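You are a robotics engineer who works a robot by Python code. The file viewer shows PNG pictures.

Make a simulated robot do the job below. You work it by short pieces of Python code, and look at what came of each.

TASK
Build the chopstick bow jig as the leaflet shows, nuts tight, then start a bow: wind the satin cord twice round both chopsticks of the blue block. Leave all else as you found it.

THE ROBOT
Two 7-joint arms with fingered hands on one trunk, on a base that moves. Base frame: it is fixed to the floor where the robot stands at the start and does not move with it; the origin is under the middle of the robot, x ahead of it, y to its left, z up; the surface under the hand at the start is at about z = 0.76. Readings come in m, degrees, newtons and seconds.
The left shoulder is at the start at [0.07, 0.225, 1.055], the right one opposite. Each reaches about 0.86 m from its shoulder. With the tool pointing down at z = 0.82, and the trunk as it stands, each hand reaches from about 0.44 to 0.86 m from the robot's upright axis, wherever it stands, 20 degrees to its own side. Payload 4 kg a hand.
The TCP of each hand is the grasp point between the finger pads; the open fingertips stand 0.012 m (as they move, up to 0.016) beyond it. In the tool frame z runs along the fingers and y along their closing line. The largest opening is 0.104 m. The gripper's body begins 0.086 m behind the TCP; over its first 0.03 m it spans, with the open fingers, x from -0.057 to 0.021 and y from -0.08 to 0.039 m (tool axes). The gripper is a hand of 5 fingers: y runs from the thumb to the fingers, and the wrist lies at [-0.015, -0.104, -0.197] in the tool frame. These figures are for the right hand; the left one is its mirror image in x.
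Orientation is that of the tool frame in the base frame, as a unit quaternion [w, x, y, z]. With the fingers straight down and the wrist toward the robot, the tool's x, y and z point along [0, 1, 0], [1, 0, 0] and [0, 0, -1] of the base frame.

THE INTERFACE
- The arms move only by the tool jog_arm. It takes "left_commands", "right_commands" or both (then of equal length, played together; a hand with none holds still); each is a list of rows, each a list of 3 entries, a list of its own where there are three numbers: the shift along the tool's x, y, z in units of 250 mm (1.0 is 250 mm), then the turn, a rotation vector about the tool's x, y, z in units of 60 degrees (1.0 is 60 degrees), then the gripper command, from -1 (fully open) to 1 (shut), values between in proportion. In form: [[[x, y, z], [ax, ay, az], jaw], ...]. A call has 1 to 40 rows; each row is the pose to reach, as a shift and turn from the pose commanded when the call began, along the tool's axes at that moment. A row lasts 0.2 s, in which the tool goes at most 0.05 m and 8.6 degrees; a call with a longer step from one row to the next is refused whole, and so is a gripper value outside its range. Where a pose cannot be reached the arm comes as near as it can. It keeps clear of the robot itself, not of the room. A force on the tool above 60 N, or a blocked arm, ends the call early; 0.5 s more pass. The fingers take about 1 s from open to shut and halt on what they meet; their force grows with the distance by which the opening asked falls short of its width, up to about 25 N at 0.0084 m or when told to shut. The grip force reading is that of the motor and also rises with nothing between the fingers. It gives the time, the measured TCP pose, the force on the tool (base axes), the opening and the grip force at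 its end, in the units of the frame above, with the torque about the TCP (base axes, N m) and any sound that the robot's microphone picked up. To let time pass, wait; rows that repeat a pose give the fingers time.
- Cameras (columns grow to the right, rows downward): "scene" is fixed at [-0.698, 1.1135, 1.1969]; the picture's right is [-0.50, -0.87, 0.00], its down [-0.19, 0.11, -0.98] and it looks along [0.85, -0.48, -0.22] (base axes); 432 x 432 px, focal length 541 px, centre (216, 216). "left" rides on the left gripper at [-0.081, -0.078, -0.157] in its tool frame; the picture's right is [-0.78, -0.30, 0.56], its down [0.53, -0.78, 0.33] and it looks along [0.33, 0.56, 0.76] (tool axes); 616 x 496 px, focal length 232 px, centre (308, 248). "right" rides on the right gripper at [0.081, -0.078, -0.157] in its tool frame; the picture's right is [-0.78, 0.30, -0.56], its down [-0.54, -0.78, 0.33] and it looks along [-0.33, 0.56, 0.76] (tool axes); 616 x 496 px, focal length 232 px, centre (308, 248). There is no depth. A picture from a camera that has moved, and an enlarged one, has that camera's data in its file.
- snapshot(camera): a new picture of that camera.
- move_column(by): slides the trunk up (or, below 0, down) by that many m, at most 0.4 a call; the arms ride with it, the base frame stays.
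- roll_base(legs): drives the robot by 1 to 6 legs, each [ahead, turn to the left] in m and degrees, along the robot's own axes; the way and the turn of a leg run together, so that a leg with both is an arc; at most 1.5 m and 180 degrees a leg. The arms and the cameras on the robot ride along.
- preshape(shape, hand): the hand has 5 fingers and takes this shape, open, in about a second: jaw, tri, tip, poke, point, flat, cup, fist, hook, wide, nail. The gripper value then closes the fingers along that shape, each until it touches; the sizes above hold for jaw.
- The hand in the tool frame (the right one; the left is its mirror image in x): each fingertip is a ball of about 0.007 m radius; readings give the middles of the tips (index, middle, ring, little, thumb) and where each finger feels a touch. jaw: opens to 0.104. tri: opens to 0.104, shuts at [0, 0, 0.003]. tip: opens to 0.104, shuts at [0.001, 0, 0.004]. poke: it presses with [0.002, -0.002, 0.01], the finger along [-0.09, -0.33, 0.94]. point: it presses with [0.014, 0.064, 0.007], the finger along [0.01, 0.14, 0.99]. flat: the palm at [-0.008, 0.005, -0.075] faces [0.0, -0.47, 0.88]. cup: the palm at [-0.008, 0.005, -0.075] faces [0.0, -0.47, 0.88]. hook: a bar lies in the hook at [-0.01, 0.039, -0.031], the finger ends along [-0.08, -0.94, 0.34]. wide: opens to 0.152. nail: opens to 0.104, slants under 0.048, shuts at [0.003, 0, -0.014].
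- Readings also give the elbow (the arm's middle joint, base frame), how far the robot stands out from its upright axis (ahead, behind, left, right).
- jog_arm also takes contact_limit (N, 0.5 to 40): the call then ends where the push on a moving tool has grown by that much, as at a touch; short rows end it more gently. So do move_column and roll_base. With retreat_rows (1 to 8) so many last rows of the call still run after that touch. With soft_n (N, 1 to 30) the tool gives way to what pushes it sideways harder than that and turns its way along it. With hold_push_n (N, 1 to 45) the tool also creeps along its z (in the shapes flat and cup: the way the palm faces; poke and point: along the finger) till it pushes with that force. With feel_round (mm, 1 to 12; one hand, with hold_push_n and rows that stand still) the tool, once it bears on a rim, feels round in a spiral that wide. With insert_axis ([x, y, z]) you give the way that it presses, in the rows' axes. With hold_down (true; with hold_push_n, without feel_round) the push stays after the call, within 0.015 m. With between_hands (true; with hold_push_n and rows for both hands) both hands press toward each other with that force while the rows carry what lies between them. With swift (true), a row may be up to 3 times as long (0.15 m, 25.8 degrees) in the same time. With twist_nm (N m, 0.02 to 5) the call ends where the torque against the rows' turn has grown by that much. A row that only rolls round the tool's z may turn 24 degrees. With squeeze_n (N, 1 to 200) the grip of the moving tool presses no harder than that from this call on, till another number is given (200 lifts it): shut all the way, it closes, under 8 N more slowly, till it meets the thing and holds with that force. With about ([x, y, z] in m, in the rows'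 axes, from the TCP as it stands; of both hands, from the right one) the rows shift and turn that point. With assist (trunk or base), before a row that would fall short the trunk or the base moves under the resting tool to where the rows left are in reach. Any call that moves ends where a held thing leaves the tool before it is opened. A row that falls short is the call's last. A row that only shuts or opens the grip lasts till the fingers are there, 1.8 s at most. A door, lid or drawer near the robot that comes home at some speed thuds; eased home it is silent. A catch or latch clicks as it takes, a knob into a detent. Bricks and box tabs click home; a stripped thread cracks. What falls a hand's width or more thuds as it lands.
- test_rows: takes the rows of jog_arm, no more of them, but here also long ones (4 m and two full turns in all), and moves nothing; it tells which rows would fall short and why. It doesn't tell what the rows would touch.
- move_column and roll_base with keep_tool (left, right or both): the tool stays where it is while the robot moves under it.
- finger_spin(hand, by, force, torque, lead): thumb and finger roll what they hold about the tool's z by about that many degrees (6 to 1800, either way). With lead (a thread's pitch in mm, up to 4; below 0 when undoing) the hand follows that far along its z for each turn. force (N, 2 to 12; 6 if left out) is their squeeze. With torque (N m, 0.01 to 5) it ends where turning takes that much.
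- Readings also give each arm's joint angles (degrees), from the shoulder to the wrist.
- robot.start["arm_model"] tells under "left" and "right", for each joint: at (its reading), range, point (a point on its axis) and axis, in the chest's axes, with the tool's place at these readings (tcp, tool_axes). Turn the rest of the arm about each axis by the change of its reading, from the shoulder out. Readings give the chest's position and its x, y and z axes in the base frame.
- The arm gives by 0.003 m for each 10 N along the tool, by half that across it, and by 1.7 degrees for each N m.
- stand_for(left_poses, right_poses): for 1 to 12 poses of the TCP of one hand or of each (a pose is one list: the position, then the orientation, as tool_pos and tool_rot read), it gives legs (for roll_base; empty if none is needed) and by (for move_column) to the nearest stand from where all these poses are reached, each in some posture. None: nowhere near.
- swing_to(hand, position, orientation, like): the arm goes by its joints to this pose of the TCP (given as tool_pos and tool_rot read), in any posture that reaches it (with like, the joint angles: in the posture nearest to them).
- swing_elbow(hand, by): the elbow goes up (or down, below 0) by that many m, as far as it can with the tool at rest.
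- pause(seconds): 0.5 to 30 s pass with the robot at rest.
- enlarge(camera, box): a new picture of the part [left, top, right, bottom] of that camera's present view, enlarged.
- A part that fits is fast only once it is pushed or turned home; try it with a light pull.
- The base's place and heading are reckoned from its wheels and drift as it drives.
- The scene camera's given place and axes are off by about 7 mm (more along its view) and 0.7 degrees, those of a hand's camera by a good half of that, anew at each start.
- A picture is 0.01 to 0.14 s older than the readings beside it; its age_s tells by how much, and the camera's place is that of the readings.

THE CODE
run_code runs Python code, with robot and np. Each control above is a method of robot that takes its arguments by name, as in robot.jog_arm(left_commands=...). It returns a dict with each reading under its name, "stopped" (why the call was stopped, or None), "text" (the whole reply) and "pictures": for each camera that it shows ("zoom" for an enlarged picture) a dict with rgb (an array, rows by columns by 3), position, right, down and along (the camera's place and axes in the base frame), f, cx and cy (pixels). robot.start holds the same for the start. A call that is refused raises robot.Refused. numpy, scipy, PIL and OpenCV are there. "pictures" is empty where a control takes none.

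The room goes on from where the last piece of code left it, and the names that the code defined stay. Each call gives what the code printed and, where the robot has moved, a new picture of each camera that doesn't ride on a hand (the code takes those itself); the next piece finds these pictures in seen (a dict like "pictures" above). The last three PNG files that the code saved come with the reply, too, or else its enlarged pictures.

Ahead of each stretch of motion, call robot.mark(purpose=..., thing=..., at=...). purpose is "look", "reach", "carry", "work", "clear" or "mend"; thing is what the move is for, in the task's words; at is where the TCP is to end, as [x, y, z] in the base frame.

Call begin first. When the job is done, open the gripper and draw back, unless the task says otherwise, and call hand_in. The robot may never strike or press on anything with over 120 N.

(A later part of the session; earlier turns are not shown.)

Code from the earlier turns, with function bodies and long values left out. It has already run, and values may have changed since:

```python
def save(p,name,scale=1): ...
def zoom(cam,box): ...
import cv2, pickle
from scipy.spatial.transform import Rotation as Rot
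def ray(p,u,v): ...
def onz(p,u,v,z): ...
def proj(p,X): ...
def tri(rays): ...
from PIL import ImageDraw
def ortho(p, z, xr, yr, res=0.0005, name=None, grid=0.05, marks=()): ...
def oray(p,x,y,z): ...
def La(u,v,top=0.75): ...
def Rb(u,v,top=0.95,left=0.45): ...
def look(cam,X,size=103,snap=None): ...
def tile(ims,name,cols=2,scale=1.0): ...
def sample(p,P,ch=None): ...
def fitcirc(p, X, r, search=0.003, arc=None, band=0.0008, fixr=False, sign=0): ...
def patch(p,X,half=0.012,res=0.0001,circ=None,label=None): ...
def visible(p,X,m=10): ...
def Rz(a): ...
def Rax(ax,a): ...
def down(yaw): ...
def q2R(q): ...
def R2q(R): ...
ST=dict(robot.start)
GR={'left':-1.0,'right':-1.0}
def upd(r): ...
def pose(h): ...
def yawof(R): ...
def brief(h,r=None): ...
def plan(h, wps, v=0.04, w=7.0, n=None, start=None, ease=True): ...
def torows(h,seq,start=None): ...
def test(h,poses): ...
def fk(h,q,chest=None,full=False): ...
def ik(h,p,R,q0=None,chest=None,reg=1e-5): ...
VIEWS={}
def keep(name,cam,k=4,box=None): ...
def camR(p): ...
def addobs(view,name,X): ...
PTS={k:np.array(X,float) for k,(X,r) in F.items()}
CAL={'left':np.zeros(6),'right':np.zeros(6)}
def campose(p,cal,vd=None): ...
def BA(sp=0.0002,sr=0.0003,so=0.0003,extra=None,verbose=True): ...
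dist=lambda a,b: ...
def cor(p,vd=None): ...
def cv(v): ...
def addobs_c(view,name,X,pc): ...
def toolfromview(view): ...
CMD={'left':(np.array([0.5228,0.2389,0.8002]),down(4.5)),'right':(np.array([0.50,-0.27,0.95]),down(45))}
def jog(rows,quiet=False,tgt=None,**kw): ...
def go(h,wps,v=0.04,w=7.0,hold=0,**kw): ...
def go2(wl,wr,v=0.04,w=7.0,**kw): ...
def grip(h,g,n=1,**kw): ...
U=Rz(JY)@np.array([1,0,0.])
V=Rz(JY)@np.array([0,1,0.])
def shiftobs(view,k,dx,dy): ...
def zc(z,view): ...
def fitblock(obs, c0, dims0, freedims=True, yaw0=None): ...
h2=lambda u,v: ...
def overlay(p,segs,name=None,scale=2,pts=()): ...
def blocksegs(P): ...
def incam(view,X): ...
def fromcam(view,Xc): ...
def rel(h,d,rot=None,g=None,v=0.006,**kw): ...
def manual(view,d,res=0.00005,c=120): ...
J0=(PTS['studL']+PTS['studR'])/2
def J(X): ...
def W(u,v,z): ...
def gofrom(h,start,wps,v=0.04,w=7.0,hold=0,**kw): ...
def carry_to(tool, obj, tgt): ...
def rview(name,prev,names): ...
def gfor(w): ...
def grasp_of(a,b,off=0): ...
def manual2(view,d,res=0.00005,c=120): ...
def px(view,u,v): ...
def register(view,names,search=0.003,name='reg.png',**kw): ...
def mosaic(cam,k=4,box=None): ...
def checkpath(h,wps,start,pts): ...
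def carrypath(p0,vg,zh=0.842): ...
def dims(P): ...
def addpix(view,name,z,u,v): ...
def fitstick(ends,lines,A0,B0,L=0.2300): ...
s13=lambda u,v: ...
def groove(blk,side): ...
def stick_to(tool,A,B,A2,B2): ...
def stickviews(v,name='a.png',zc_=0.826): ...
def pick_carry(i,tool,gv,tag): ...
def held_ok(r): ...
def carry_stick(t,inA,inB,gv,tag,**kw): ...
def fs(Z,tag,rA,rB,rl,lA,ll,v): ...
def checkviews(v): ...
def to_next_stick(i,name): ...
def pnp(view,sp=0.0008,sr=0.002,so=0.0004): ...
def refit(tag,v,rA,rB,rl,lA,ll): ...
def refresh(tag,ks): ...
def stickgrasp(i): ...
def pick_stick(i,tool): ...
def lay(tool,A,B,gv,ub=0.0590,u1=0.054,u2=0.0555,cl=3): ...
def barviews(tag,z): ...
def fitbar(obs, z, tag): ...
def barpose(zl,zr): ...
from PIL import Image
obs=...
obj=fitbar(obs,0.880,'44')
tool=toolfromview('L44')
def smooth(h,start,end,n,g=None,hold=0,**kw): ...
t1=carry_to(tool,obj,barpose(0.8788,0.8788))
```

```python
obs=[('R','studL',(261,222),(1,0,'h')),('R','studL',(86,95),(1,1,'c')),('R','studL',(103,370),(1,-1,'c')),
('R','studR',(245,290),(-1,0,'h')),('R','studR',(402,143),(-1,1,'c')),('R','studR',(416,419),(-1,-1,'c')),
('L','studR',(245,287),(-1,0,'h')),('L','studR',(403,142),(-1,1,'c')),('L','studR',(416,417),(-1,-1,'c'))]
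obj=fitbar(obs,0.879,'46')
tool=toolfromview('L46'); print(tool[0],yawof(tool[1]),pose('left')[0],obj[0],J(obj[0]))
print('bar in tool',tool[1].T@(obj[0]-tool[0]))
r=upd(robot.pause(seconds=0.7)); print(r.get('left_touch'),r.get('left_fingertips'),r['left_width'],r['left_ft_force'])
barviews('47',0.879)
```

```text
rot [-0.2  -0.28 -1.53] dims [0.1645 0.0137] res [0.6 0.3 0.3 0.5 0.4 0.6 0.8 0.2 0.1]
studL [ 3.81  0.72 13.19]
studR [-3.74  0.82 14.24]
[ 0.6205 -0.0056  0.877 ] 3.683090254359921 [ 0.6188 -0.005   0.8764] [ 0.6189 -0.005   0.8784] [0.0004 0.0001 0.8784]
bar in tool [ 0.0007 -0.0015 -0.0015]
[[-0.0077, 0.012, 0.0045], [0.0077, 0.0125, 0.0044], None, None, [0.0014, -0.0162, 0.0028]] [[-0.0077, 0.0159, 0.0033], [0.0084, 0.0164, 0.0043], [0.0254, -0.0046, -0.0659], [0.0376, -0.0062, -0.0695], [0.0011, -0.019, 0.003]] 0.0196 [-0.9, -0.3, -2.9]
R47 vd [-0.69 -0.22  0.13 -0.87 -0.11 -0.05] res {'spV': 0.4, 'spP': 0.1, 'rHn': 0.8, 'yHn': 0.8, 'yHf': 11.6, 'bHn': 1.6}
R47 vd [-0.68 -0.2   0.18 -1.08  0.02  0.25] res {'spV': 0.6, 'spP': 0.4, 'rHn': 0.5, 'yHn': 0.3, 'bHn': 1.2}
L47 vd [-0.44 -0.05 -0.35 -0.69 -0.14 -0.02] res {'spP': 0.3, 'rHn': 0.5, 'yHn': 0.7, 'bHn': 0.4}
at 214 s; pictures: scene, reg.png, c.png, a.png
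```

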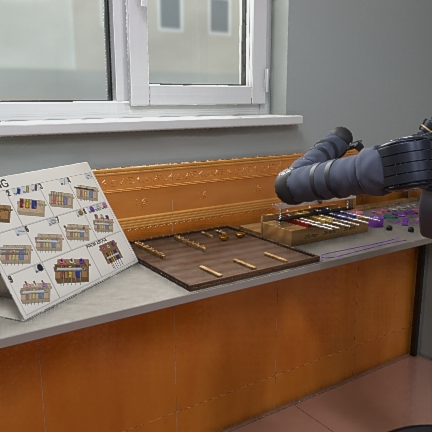

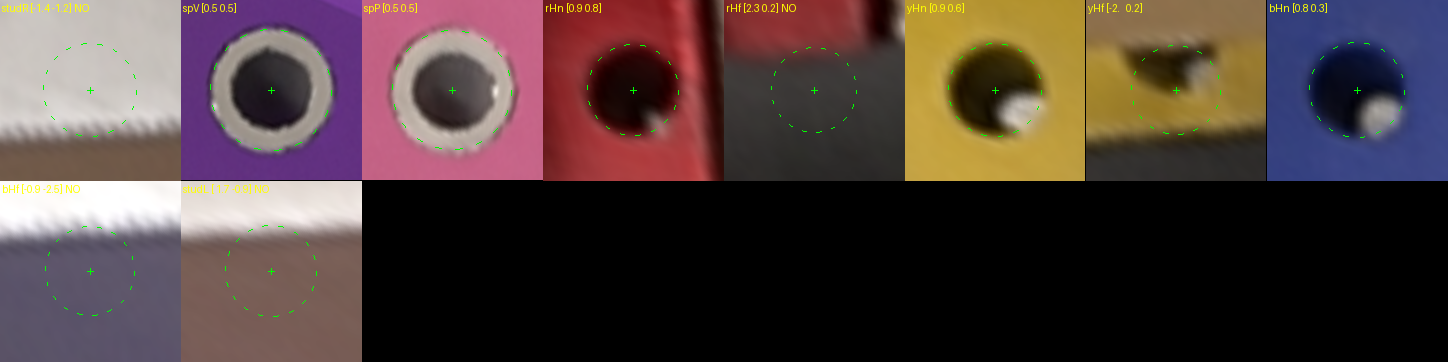

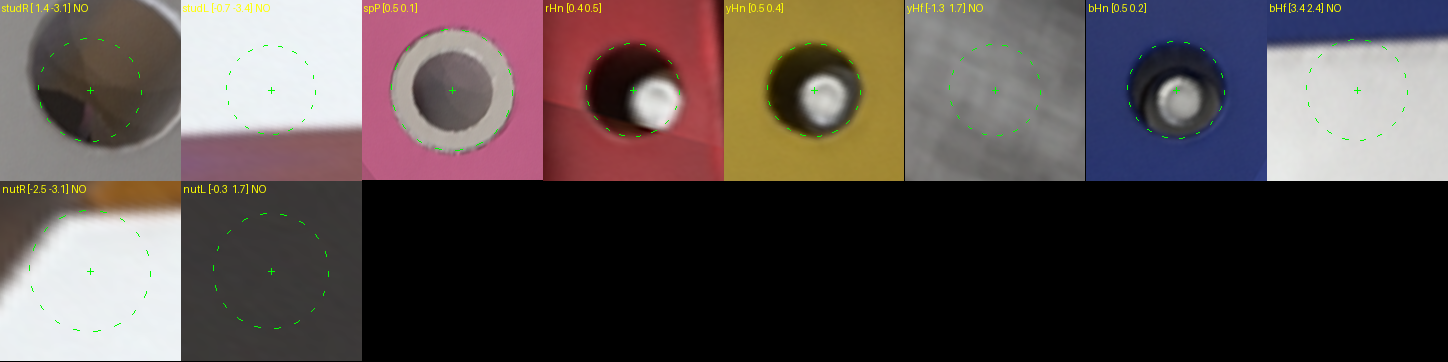

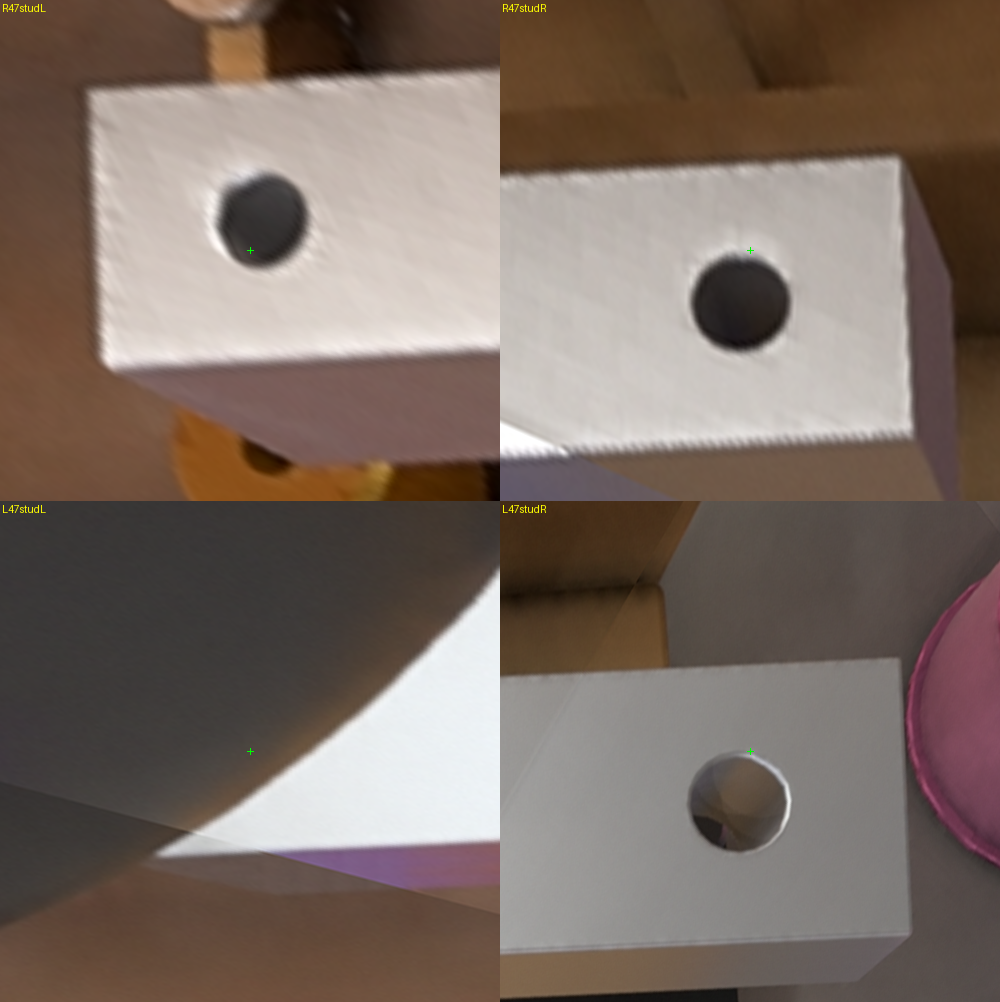

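```python
obs=[('R','studL',(262,219),(1,0,'h')),('R','studL',(89,91),(1,1,'c')),('R','studL',(104,367),(1,-1,'c')),
('R','studR',(241,302),(-1,0,'h')),('R','studR',(400,156),(-1,1,'c')),('R','studR',(412,431),(-1,-1,'c')),
('L','studR',(240,302),(-1,0,'h')),('L','studR',(399,158),(-1,1,'c')),('L','studR',(411,433),(-1,-1,'c'))]
obj=fitbar(obs,0.879,'47')
tool=toolfromview('L47'); print(tool[0],yawof(tool[1]),pose('left')[0],obj[0],J(obj[0]))
t1=carry_to(tool,obj,barpose(0.8772,0.8772))
t1=(t1[0],Rz(-0.25)@t1[1])
print(t1[0]-tool[0],yawof(t1[1]))
r=smooth('left',tool,t1,10,hold=2)
barviews('48',0.877)
```

```text
rot [-0.26 -0.01 -1.93] dims [0.1645 0.0138] res [0.6 0.3 0.4 0.3 0.4 0.6 0.3 0.6 0.4]
studL [ 4.5  1.2 12.8]
studR [-5.09  1.36 14.17]
[ 0.6202 -0.0052  0.8767] 3.4118924852867627 [ 0.6187 -0.0051  0.8764] [ 0.6186 -0.0046  0.8782] [0.0001 0.0006 0.8782]
[ 0.0004 -0.0012 -0.001 ] 5.015835956000161
t=216.5 left: pos [ 0.6194 -0.006   0.8753] yaw 5.43 z [ 0.0082  0.0061 -0.9999] F [0.7, 0.0, -3.0] T [-0.01, -0.03, 0.02] w 0.0198 g 20.0 stop None
    left_mean force: [0.14, 0.49, -2.7] | left_touch: [[-0.0083, 0.0124, 0.0043], [0.0082, 0.0115, 0.0041], -, -, [0.0008, -0.0164, 0.0028]] | right_mean force: [0.37, 0.29, -0.36] | left joints allow a turn about the tool's z of: [130.0, -80.0]
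    meas-cmd mm [-0.9  0.7 -1.5] deg [-0.13 -0.02  0.19]
R48 vd [-0.74 -0.25  0.13 -1.03  0.02  0.01] res {'spV': 0.3, 'spP': 0.5, 'rHn': 0.6, 'yHn': 0.2, 'bHn': 1.2}
L48 vd [-0.1   1.26  0.   -3.22 -0.67 -1.33] res {'studL': 28.3, 'spP': 0.5, 'rHn': 4.6, 'yHn': 1.7, 'bHn': 0.7}
L48 vd [-0.21  0.57  0.26 -0.3  -1.21 -1.79] res {'spP': 0.5, 'rHn': 0.7, 'yHn': 0.5, 'bHn': 0.9}
at 216 s; pictures: scene, reg.png, c.png, a.png
```

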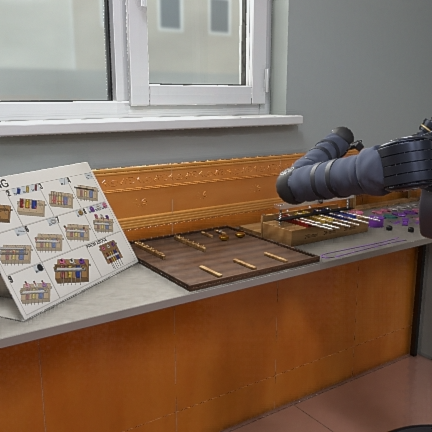

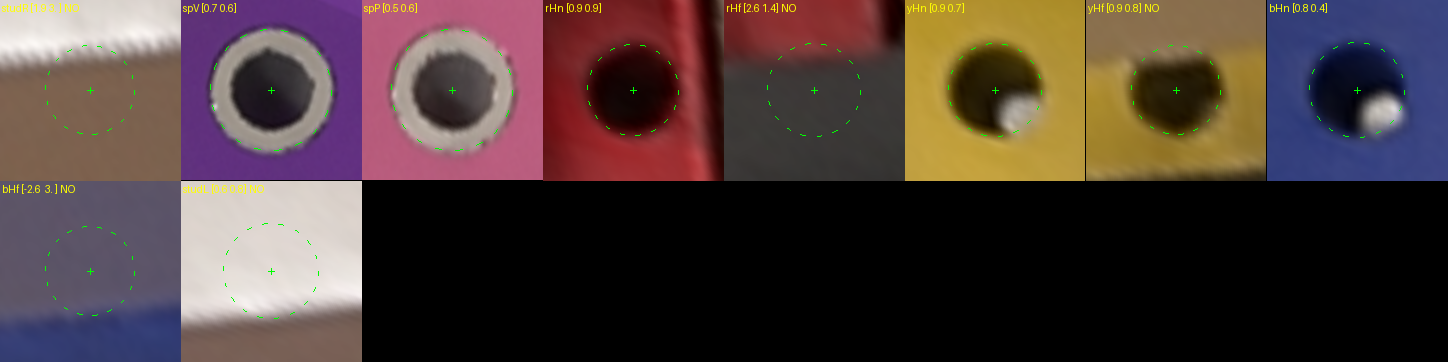

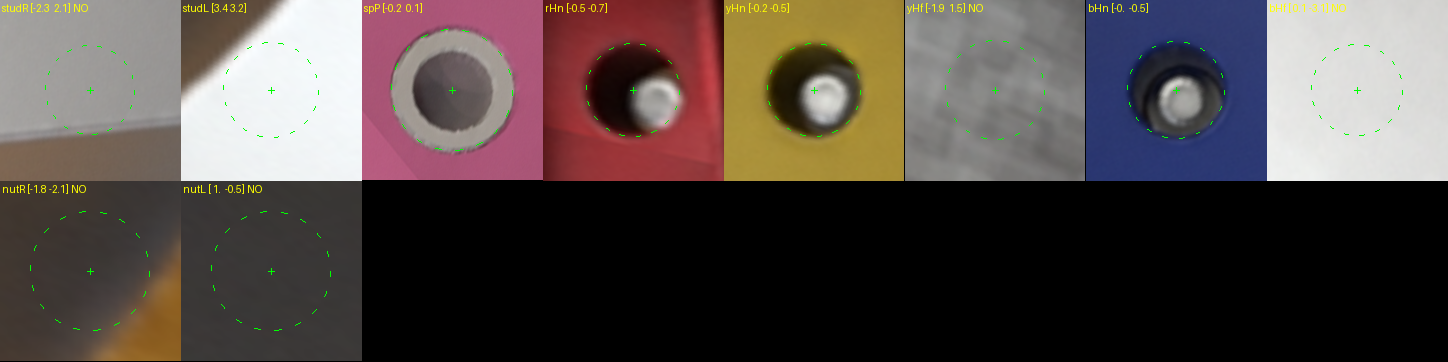

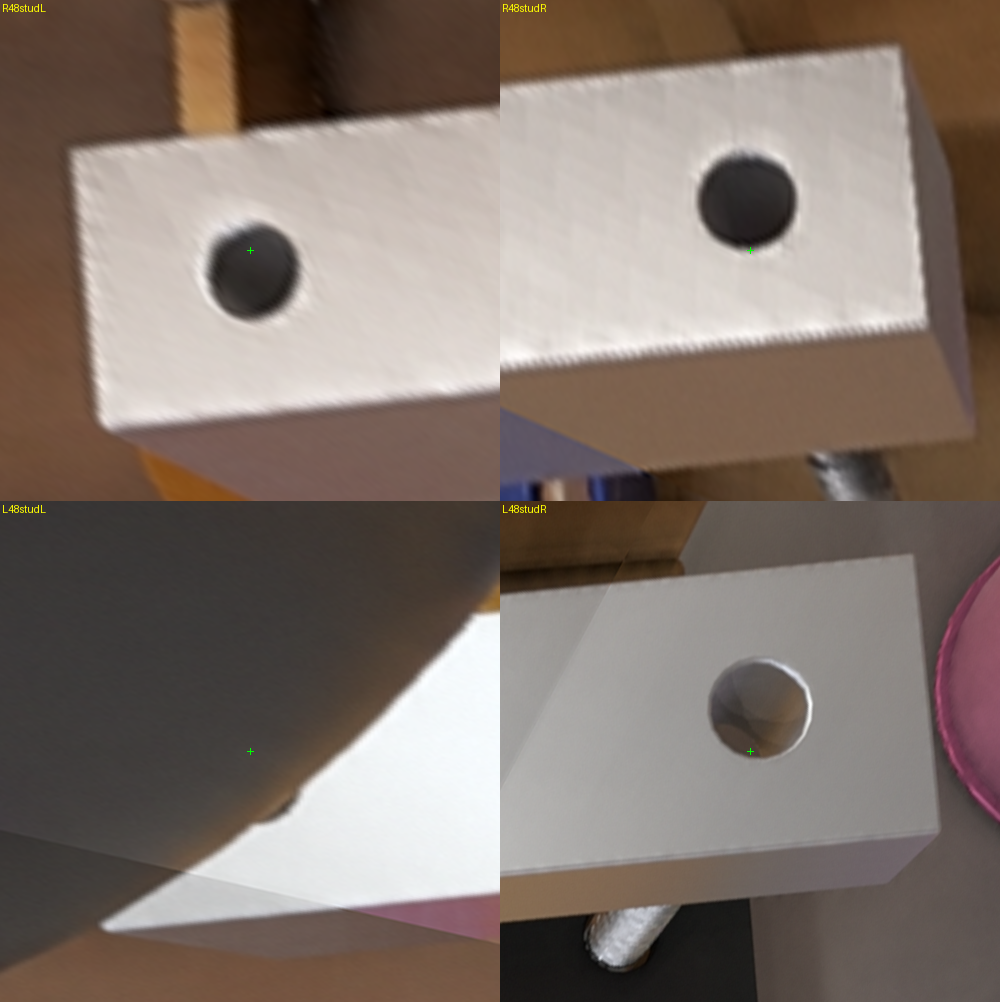

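```python
obs=[('R','studL',(253,271),(1,0,'h')),('R','studL',(72,149),(1,1,'c')),('R','studL',(102,428),(1,-1,'c')),
('R','studR',(248,201),(-1,0,'h')),('R','studR',(399,45),(-1,1,'c')),('R','studR',(427,325),(-1,-1,'c')),
('L','studR',(261,207),(-1,0,'h')),('L','studR',(413,55),(-1,1,'c')),('L','studR',(439,330),(-1,-1,'c')),('L','studL',(103,428),(1,-1,'c'))]
obj=fitbar(obs,0.877,'48')
tool=toolfromview('L48'); print(tool[0],yawof(tool[1]),pose('left')[0],obj[0],J(obj[0]))
```

```text
rot [-0.16 -0.36  1.11] dims [0.1645 0.0137] res [0.5 0.2 0.7 0.2 0.3 0.7 0.9 0.8 0.2 0.1]
studL [-2.74 -0.83 12.79]
studR [ 3.34 -0.79 13.69]
[ 0.621  -0.0068  0.8766] 5.419481443840647 [ 0.6194 -0.006   0.8753] [ 0.6193 -0.0066  0.878 ] [ 0.0007 -0.0015  0.878 ]
at 216 s; pictures: none, as the robot has not moved
```

```python
t1=(tool[0]+U*(-0.0003)+V*0.0008,Rz(-0.65)@tool[1])
s=np.linspace(0,1,7)[1:]; s=10*s**3-15*s**4+6*s**5
seq=[(tool[0]+(t1[0]-tool[0])*a,Rz(-0.65*a)@tool[1],1.0) for a in s]
seq+=[(t1[0]-np.array([0,0,d]),t1[1],1.0) for d in (0.0004,0.001,0.0016,0.0022,0.003,0.004,0.005,0.0065,0.008)]
r=jog({'left':torows('left',seq,tool)},contact_limit=2.5)
barviews('49',0.872)
```

```text
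t=219.8 left: pos [ 0.6199 -0.0056  0.868 ] yaw 4.62 z [ 0.0083  0.006  -0.9999] F [0.0, 0.0, -2.9] T [-0.02, -0.01, -0.01] w 0.0198 g 20.2 stop None
    left_touch: [[-0.0084, 0.0124, 0.0036], [0.0074, 0.0126, 0.0043], -, -, [0.0009, -0.0161, 0.0029]] | left joints allow a turn about the tool's z of: [130.0, -80.0]
    meas-cmd mm [-0.   0.3 -0.8] deg [-0.13 -0.02  0.03]
R49 vd [-0.71 -0.21  0.26 -1.01 -0.07  0.3 ] res {'spV': 0.6, 'spP': 0.3, 'rHn': 0.4, 'yHn': 0.2, 'bHn': 1.3}
L49 vd [ 0.2   0.53  0.12  0.83 -0.56 -1.52] res {'spP': 0.1, 'rHn': 0.5, 'yHn': 0.3, 'bHn': 0.2}
at 220 s; pictures: scene, reg.png, c.png, a.png
```

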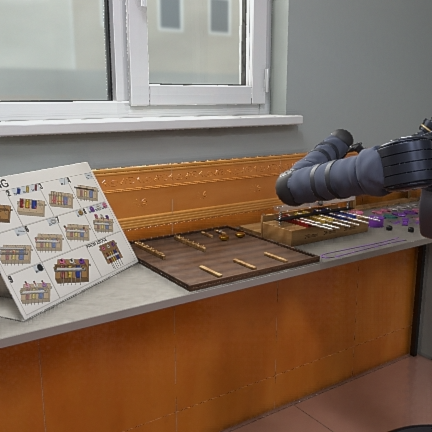

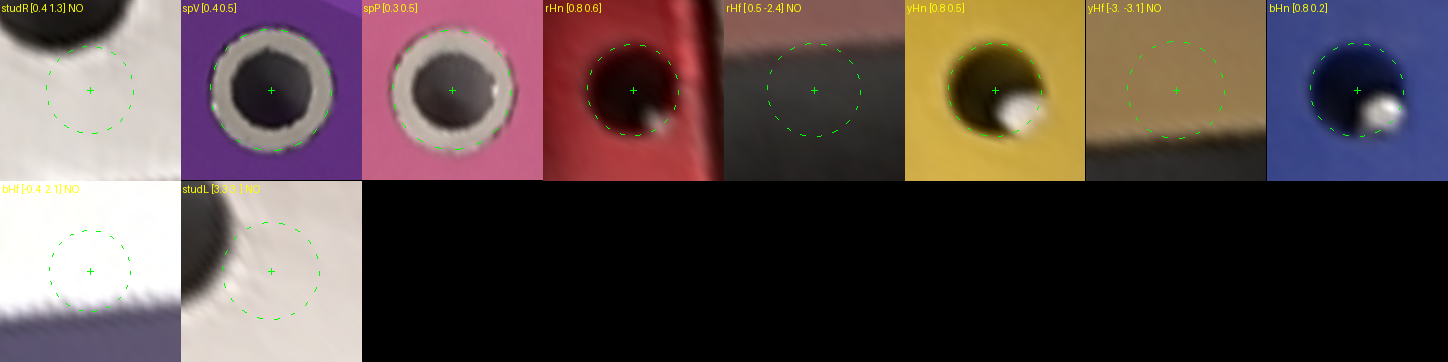

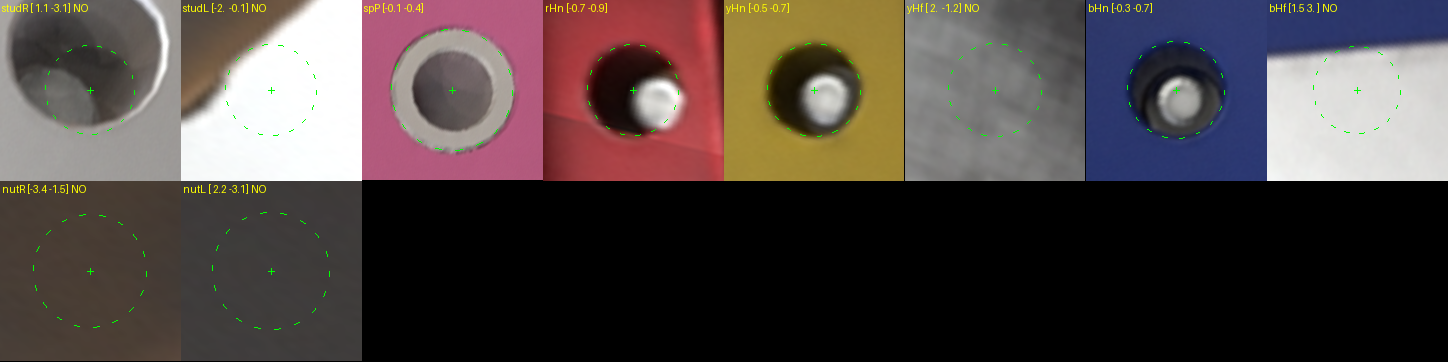

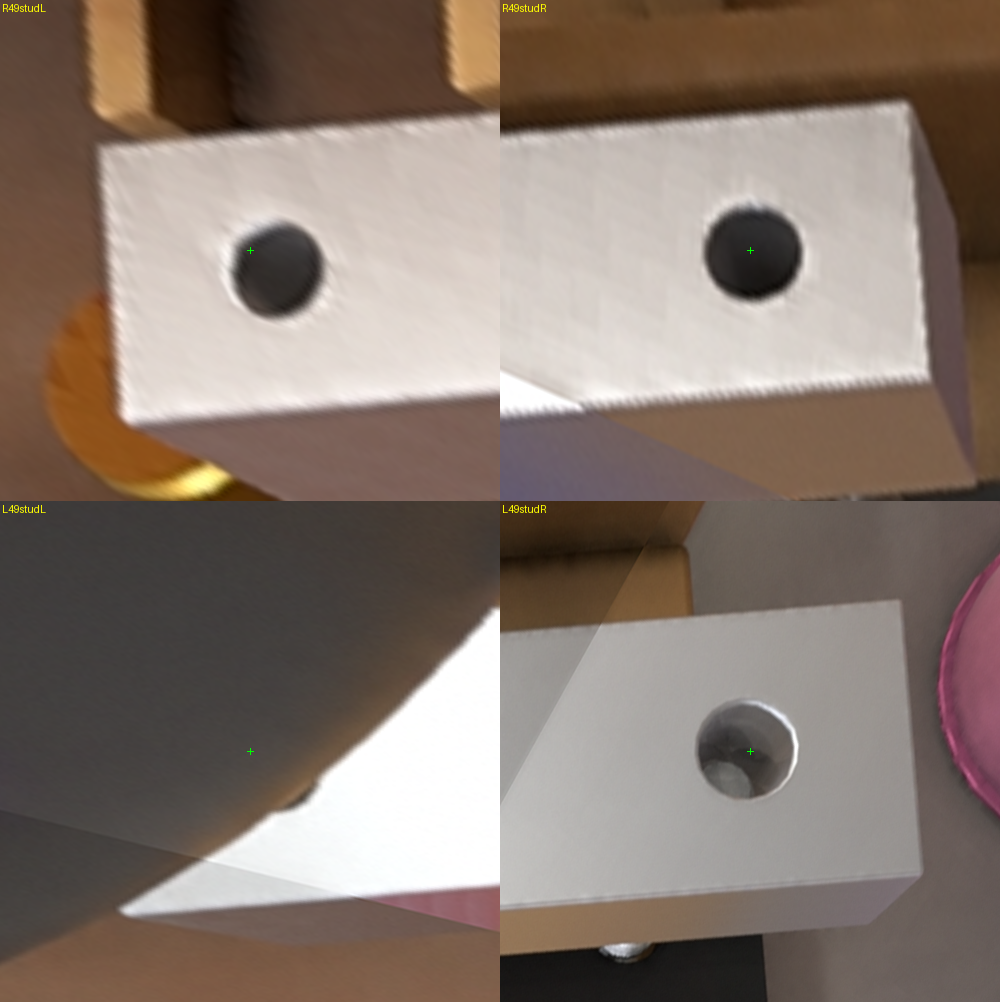

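```python
p0,R0=CMD['left']
r=go('left',[(p0+[0,0,-0.021],None,None,0.005),(p0+[0,0,-0.029],None,None,0.002)],contact_limit=4)
print(r.get('left_touch'))
barviews('50',0.845)
```

```text
t=222.3 left: pos [ 0.6201 -0.0056  0.8413] yaw 4.62 z [ 0.0083  0.006  -0.9999] F [0.2, 0.7, -1.2] T [-0.02, 0.0, -0.03] w 0.0198 g 20.4 stop stopped in row 10 (left hand): the force on the tool changed by as much as was asked; the commanded pose now lies on the row's line, as far along as the tool got
    left_touch: [[-0.0079, 0.0123, 0.0048], [0.0081, 0.0117, 0.0042], -, -, [0.0, -0.0152, 0.0034]] | left joints allow a turn about the tool's z of: [130.0, -80.0] | stopped in row 10 (left hand): the force on the tool changed by as much as was asked; the commanded pose now lies on the row's line, as far along as the tool got
    meas-cmd mm [0. 0. 0.] deg [0. 0. 0.]
[[-0.0079, 0.0123, 0.0048], [0.0081, 0.0117, 0.0042], None, None, [0.0, -0.0152, 0.0034]]
R50 vd [-0.62 -0.24  0.15 -1.07  0.14  0.27] res {'studR': 0.2, 'spV': 0.5, 'spP': 0.2, 'yHn': 0.4, 'bHn': 1.2, 'studL': 0.5}
L50 vd [-1.14 -0.51  0.23  0.46  0.91 -2.69] res {'studR': 0.9, 'spP': 0.4, 'rHn': 0.5, 'yHn': 1.4, 'bHn': 1.5, 'bHf': 0.2}
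at 222 s; pictures: scene, reg.png, c.png, a.png
```

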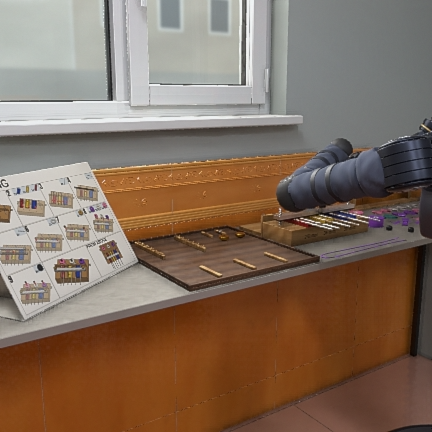

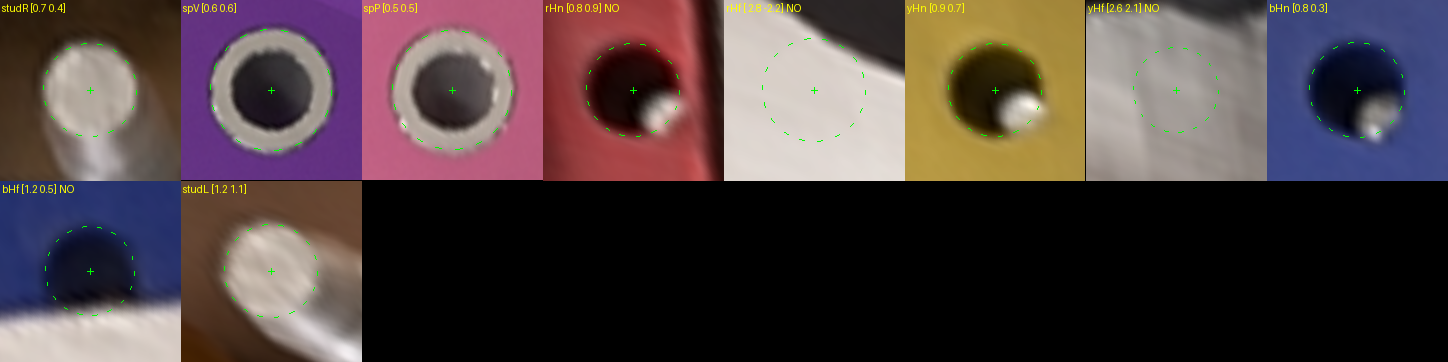

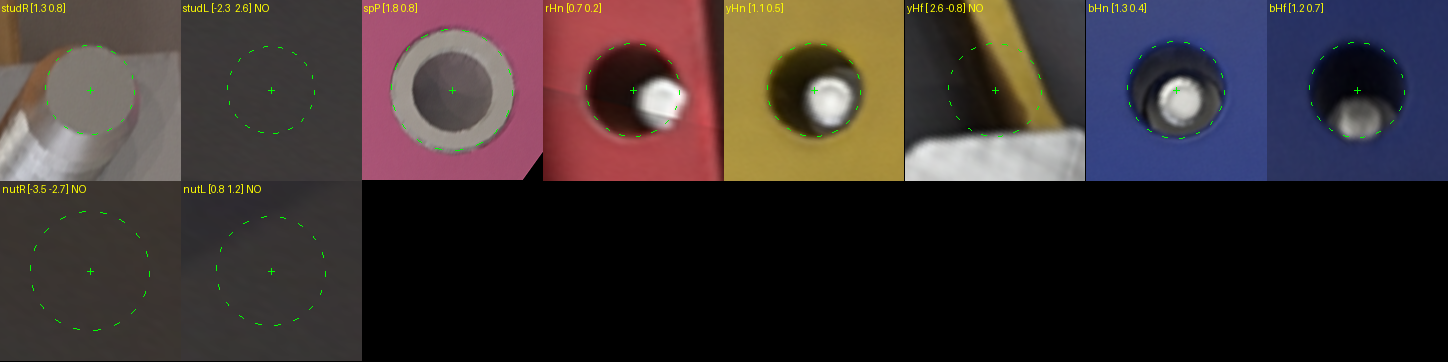

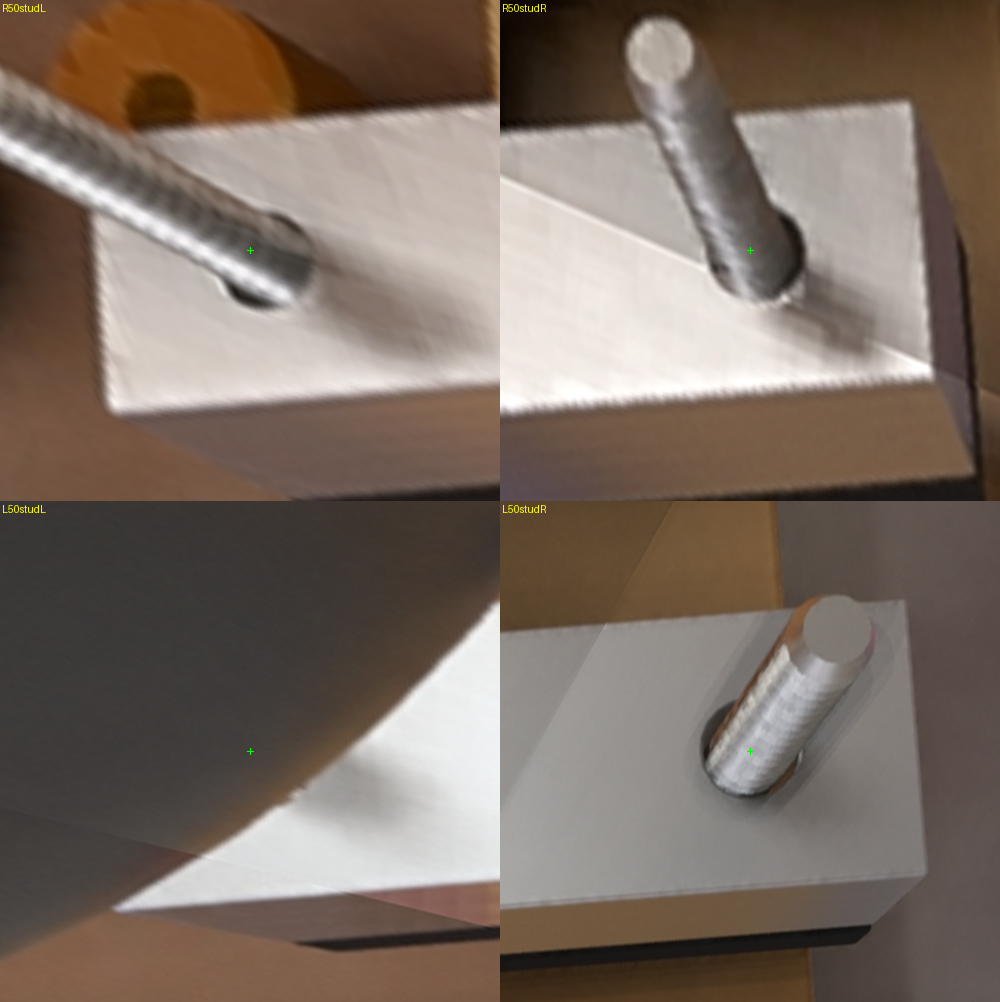

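```python
print([l for l in r['text'].split('\n') if 'stands out' in l or 'trunk' in l or 'robot x' in l or 'chest' in l])
ortho(cv('R50'),0.0,(-0.1,0.7),(-0.5,0.7),0.001,'a.png',0.1)
ortho(cv('L41'),0.0,(-0.1,0.7),(-0.3,0.9),0.001,'b.png',0.1)
```

```text
['trunk travel left (down, up): [-0.553, 0.387]', 'robot x, y, heading: [0.0029, 0.0025, 0.1]', 'stands out: [0.674, 0.27, 0.34, 0.602]', 'chest position: [-0.0007, -0.0007, 1.0572]', 'chest axes: [[1.0, 0.0, -0.0003], [0.0, 1.0, 0.0001], [0.0003, -0.0001, 1.0]]']
at 222 s; pictures: a.png, b.png
```

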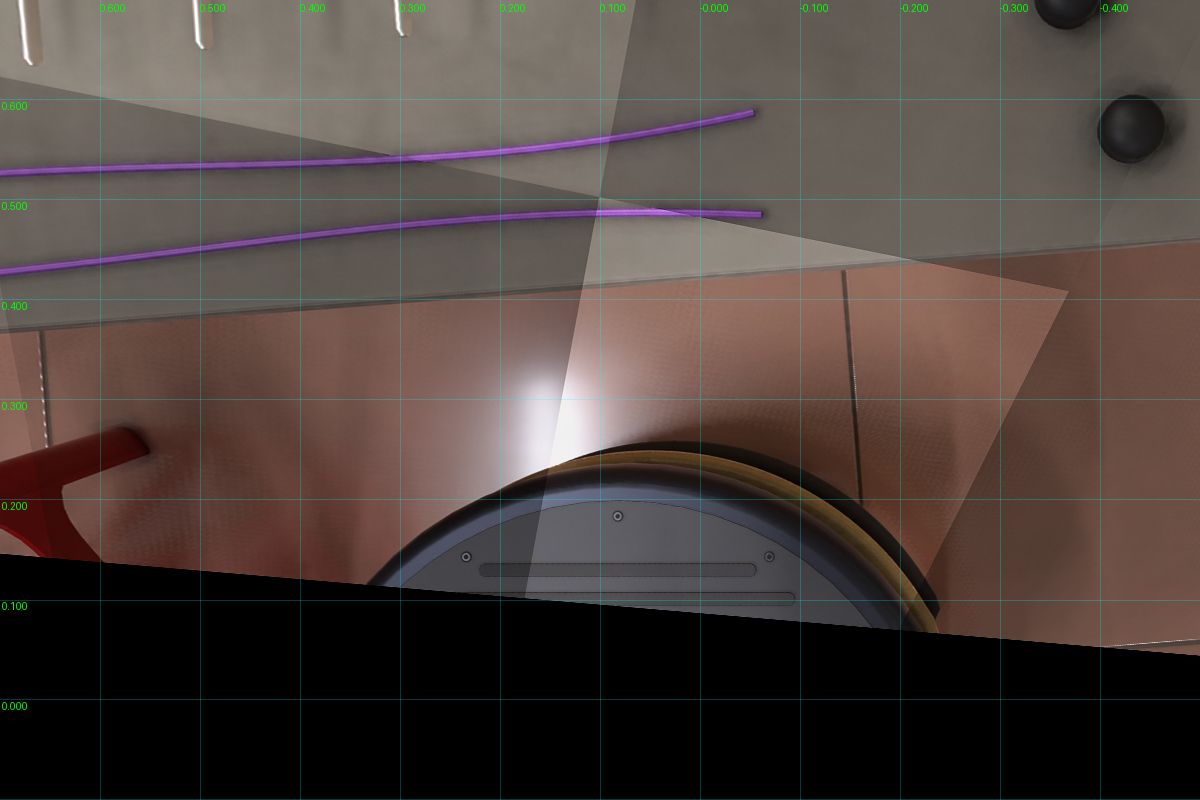

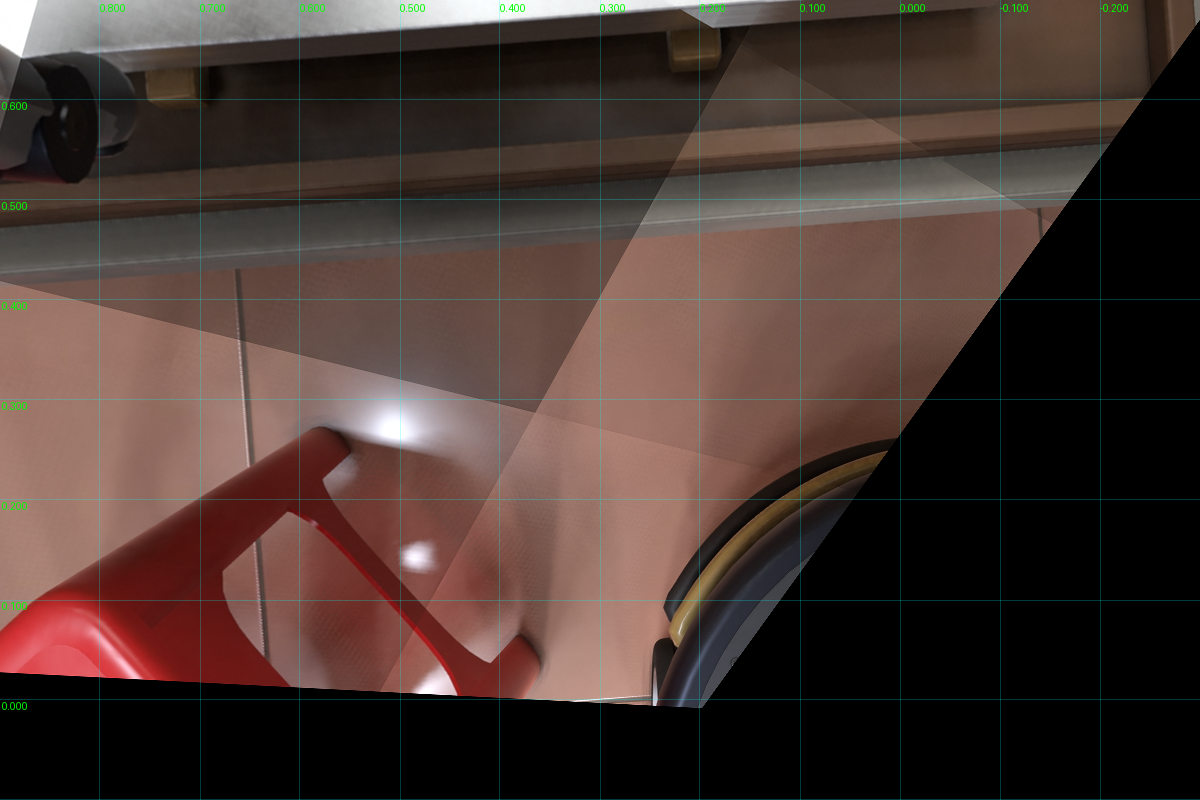

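```python
dx=np.array([0.06,0,0])
print(PTS['washL'],PTS['washR'],PTS['nutL'],PTS['nutR'])
for yw in(-86,-70):
    print('yaw',yw)
    test('left',[(np.array([0.62,0.05,0.92]),down(-10)),(PTS['washR']-dx+[0,0,0.04],down(yw)),(PTS['washR']-dx,down(yw)),(PTS['washL']-dx,down(yw)),(PTS['studL']-dx,down(yw)),(PTS['studR']-dx,down(yw)),(PTS['studR']-dx-[0,0,0.015],down(yw))])
for yw in(5,25,45):
    print('right yaw',yw)
    test('right',[(np.array([0.70,-0.256,0.85])-dx,down(yw)),(np.array([0.70,-0.256,0.78])-dx,down(yw)),(np.array([0.746,0.109,0.86])-dx,down(yw)),(np.array([0.746,0.109,0.79])-dx,down(yw)),(np.array([0.79,-0.25,0.78])-dx,down(yw))])
```

```text
[0.7447 0.3227 0.7803] [0.7484 0.2728 0.7803] [0.6707 0.304  0.7858] [0.6752 0.2441 0.7858]
yaw -86
left hand would fall short: row 3, 4 (row 3: the arm is stretched; short by 0.031 m and 1.0 degrees; another posture of the arm reaches the last pose; with assist the robot looks for a place from which the rows are in reach)
left fingertips at the last pose, as now bent (base frame): [[0.562, -0.17, 0.846], [0.579, -0.17, 0.846], [0.594, -0.147, 0.916], [0.606, -0.145, 0.92], [0.568, -0.133, 0.847]]
yaw -70
every row is in reach
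left fingertips at the last pose, as now bent (base frame): [[0.567, -0.171, 0.846], [0.583, -0.167, 0.846], [0.591, -0.14, 0.916], [0.602, -0.135, 0.92], [0.562, -0.134, 0.847]]
right yaw 5
right hand would fall short: row 3, 4, 5 (row 3: the arm would meet the other arm; short by 0.161 m and 0.0 degrees; another posture of the arm reaches the last pose; with assist the robot looks for a place from which the rows are in reach)
right fingertips at the last pose, as now bent (base frame): [[0.787, -0.239, 0.777], [0.79, -0.256, 0.776], [0.791, -0.273, 0.78], [0.79, -0.288, 0.799], [0.671, -0.255, 0.778]]
right yaw 25
right hand would fall short: row 3, 4, 5 (row 3: the arm would meet the other arm; short by 0.108 m and 0.0 degrees; another posture of the arm reaches the last pose; with assist the robot looks for a place from which the rows are in reach)
right fingertips at the last pose, as now bent (base frame): [[0.78, -0.22, 0.777], [0.788, -0.235, 0.776], [0.795, -0.251, 0.78], [0.8, -0.265, 0.799], [0.676, -0.275, 0.778]]
right yaw 45
right hand would fall short: row 3, 4, 5 (row 3: the arm would meet the other arm; short by 0.012 m and 0.0 degrees; another posture of the arm reaches the last pose; with assist the robot looks for a place from which the rows are in reach)
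right fingertips at the last pose, as now bent (base frame): [[0.767, -0.205, 0.777], [0.779, -0.216, 0.776], [0.791, -0.228, 0.78], [0.801, -0.24, 0.799], [0.688, -0.292, 0.778]]
at 222 s; pictures: scene
```

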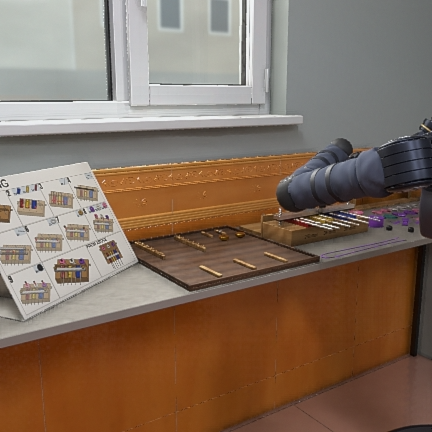

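```python
def wallview(p,u,vr,zr,res=0.0006,name=None):
    vs=np.arange(vr[1],vr[0],-res); zs=np.arange(zr[1],zr[0],-res)
    Vv,Z=np.meshgrid(vs,zs)
    P=J0+u*U+Vv[...,None]*V+Z[...,None]*np.array([0,0,1.])
    uv=proj(p,P).astype(np.float32); uv[((P-p['position'])@p['along'])<0.01]=-10
    im=Image.fromarray(cv2.remap(p['rgb'],uv[...,0]-0.5,uv[...,1]-0.5,cv2.INTER_CUBIC)); d=ImageDraw.Draw(im,'RGBA')
    for v in np.arange(np.ceil(vr[0]/0.05)*0.05,vr[1],0.05):
        a=(vr[1]-v)/res; d.line([a,0,a,im.height],fill=(0,255,255,60)); d.text((a,2),f'{v:.2f}',fill=(0,255,0))
    for z in np.arange(np.ceil(zr[0]/0.05)*0.05,zr[1],0.05):
        b=(zr[1]-z)/res; d.line([0,b,im.width,b],fill=(0,255,255,60)); d.text((2,b),f'{z:.2f}',fill=(0,255,0))
    if name: im.save(name)
    return im
print(list(VIEWS)[-30:])
a=wallview(cv('R50'),0.222,(-0.2,0.5),(0.75,1.2),name='a.png')
b=wallview(cv('L41'),0.222,(-0.2,0.5),(0.75,1.2),name='b.png')
keep('S50','scene'); c=wallview(cv('S50') if 'scene' in CAL else VIEWS['S50'],0.222,(-0.2,0.5),(0.75,1.2),name='c.png')
```

```text
['L32', 'R33', 'L33', 'L34', 'R34', 'L36', 'R37', 'L37', 'L38', 'L39', 'R40', 'L40', 'L41', 'L42', 'R43', 'L43', 'R44', 'L44', 'R45', 'L45', 'R46', 'L46', 'R47', 'L47', 'R48', 'L48', 'R49', 'L49', 'R50', 'L50']
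at 222 s; pictures: a.png, b.png, c.png
```

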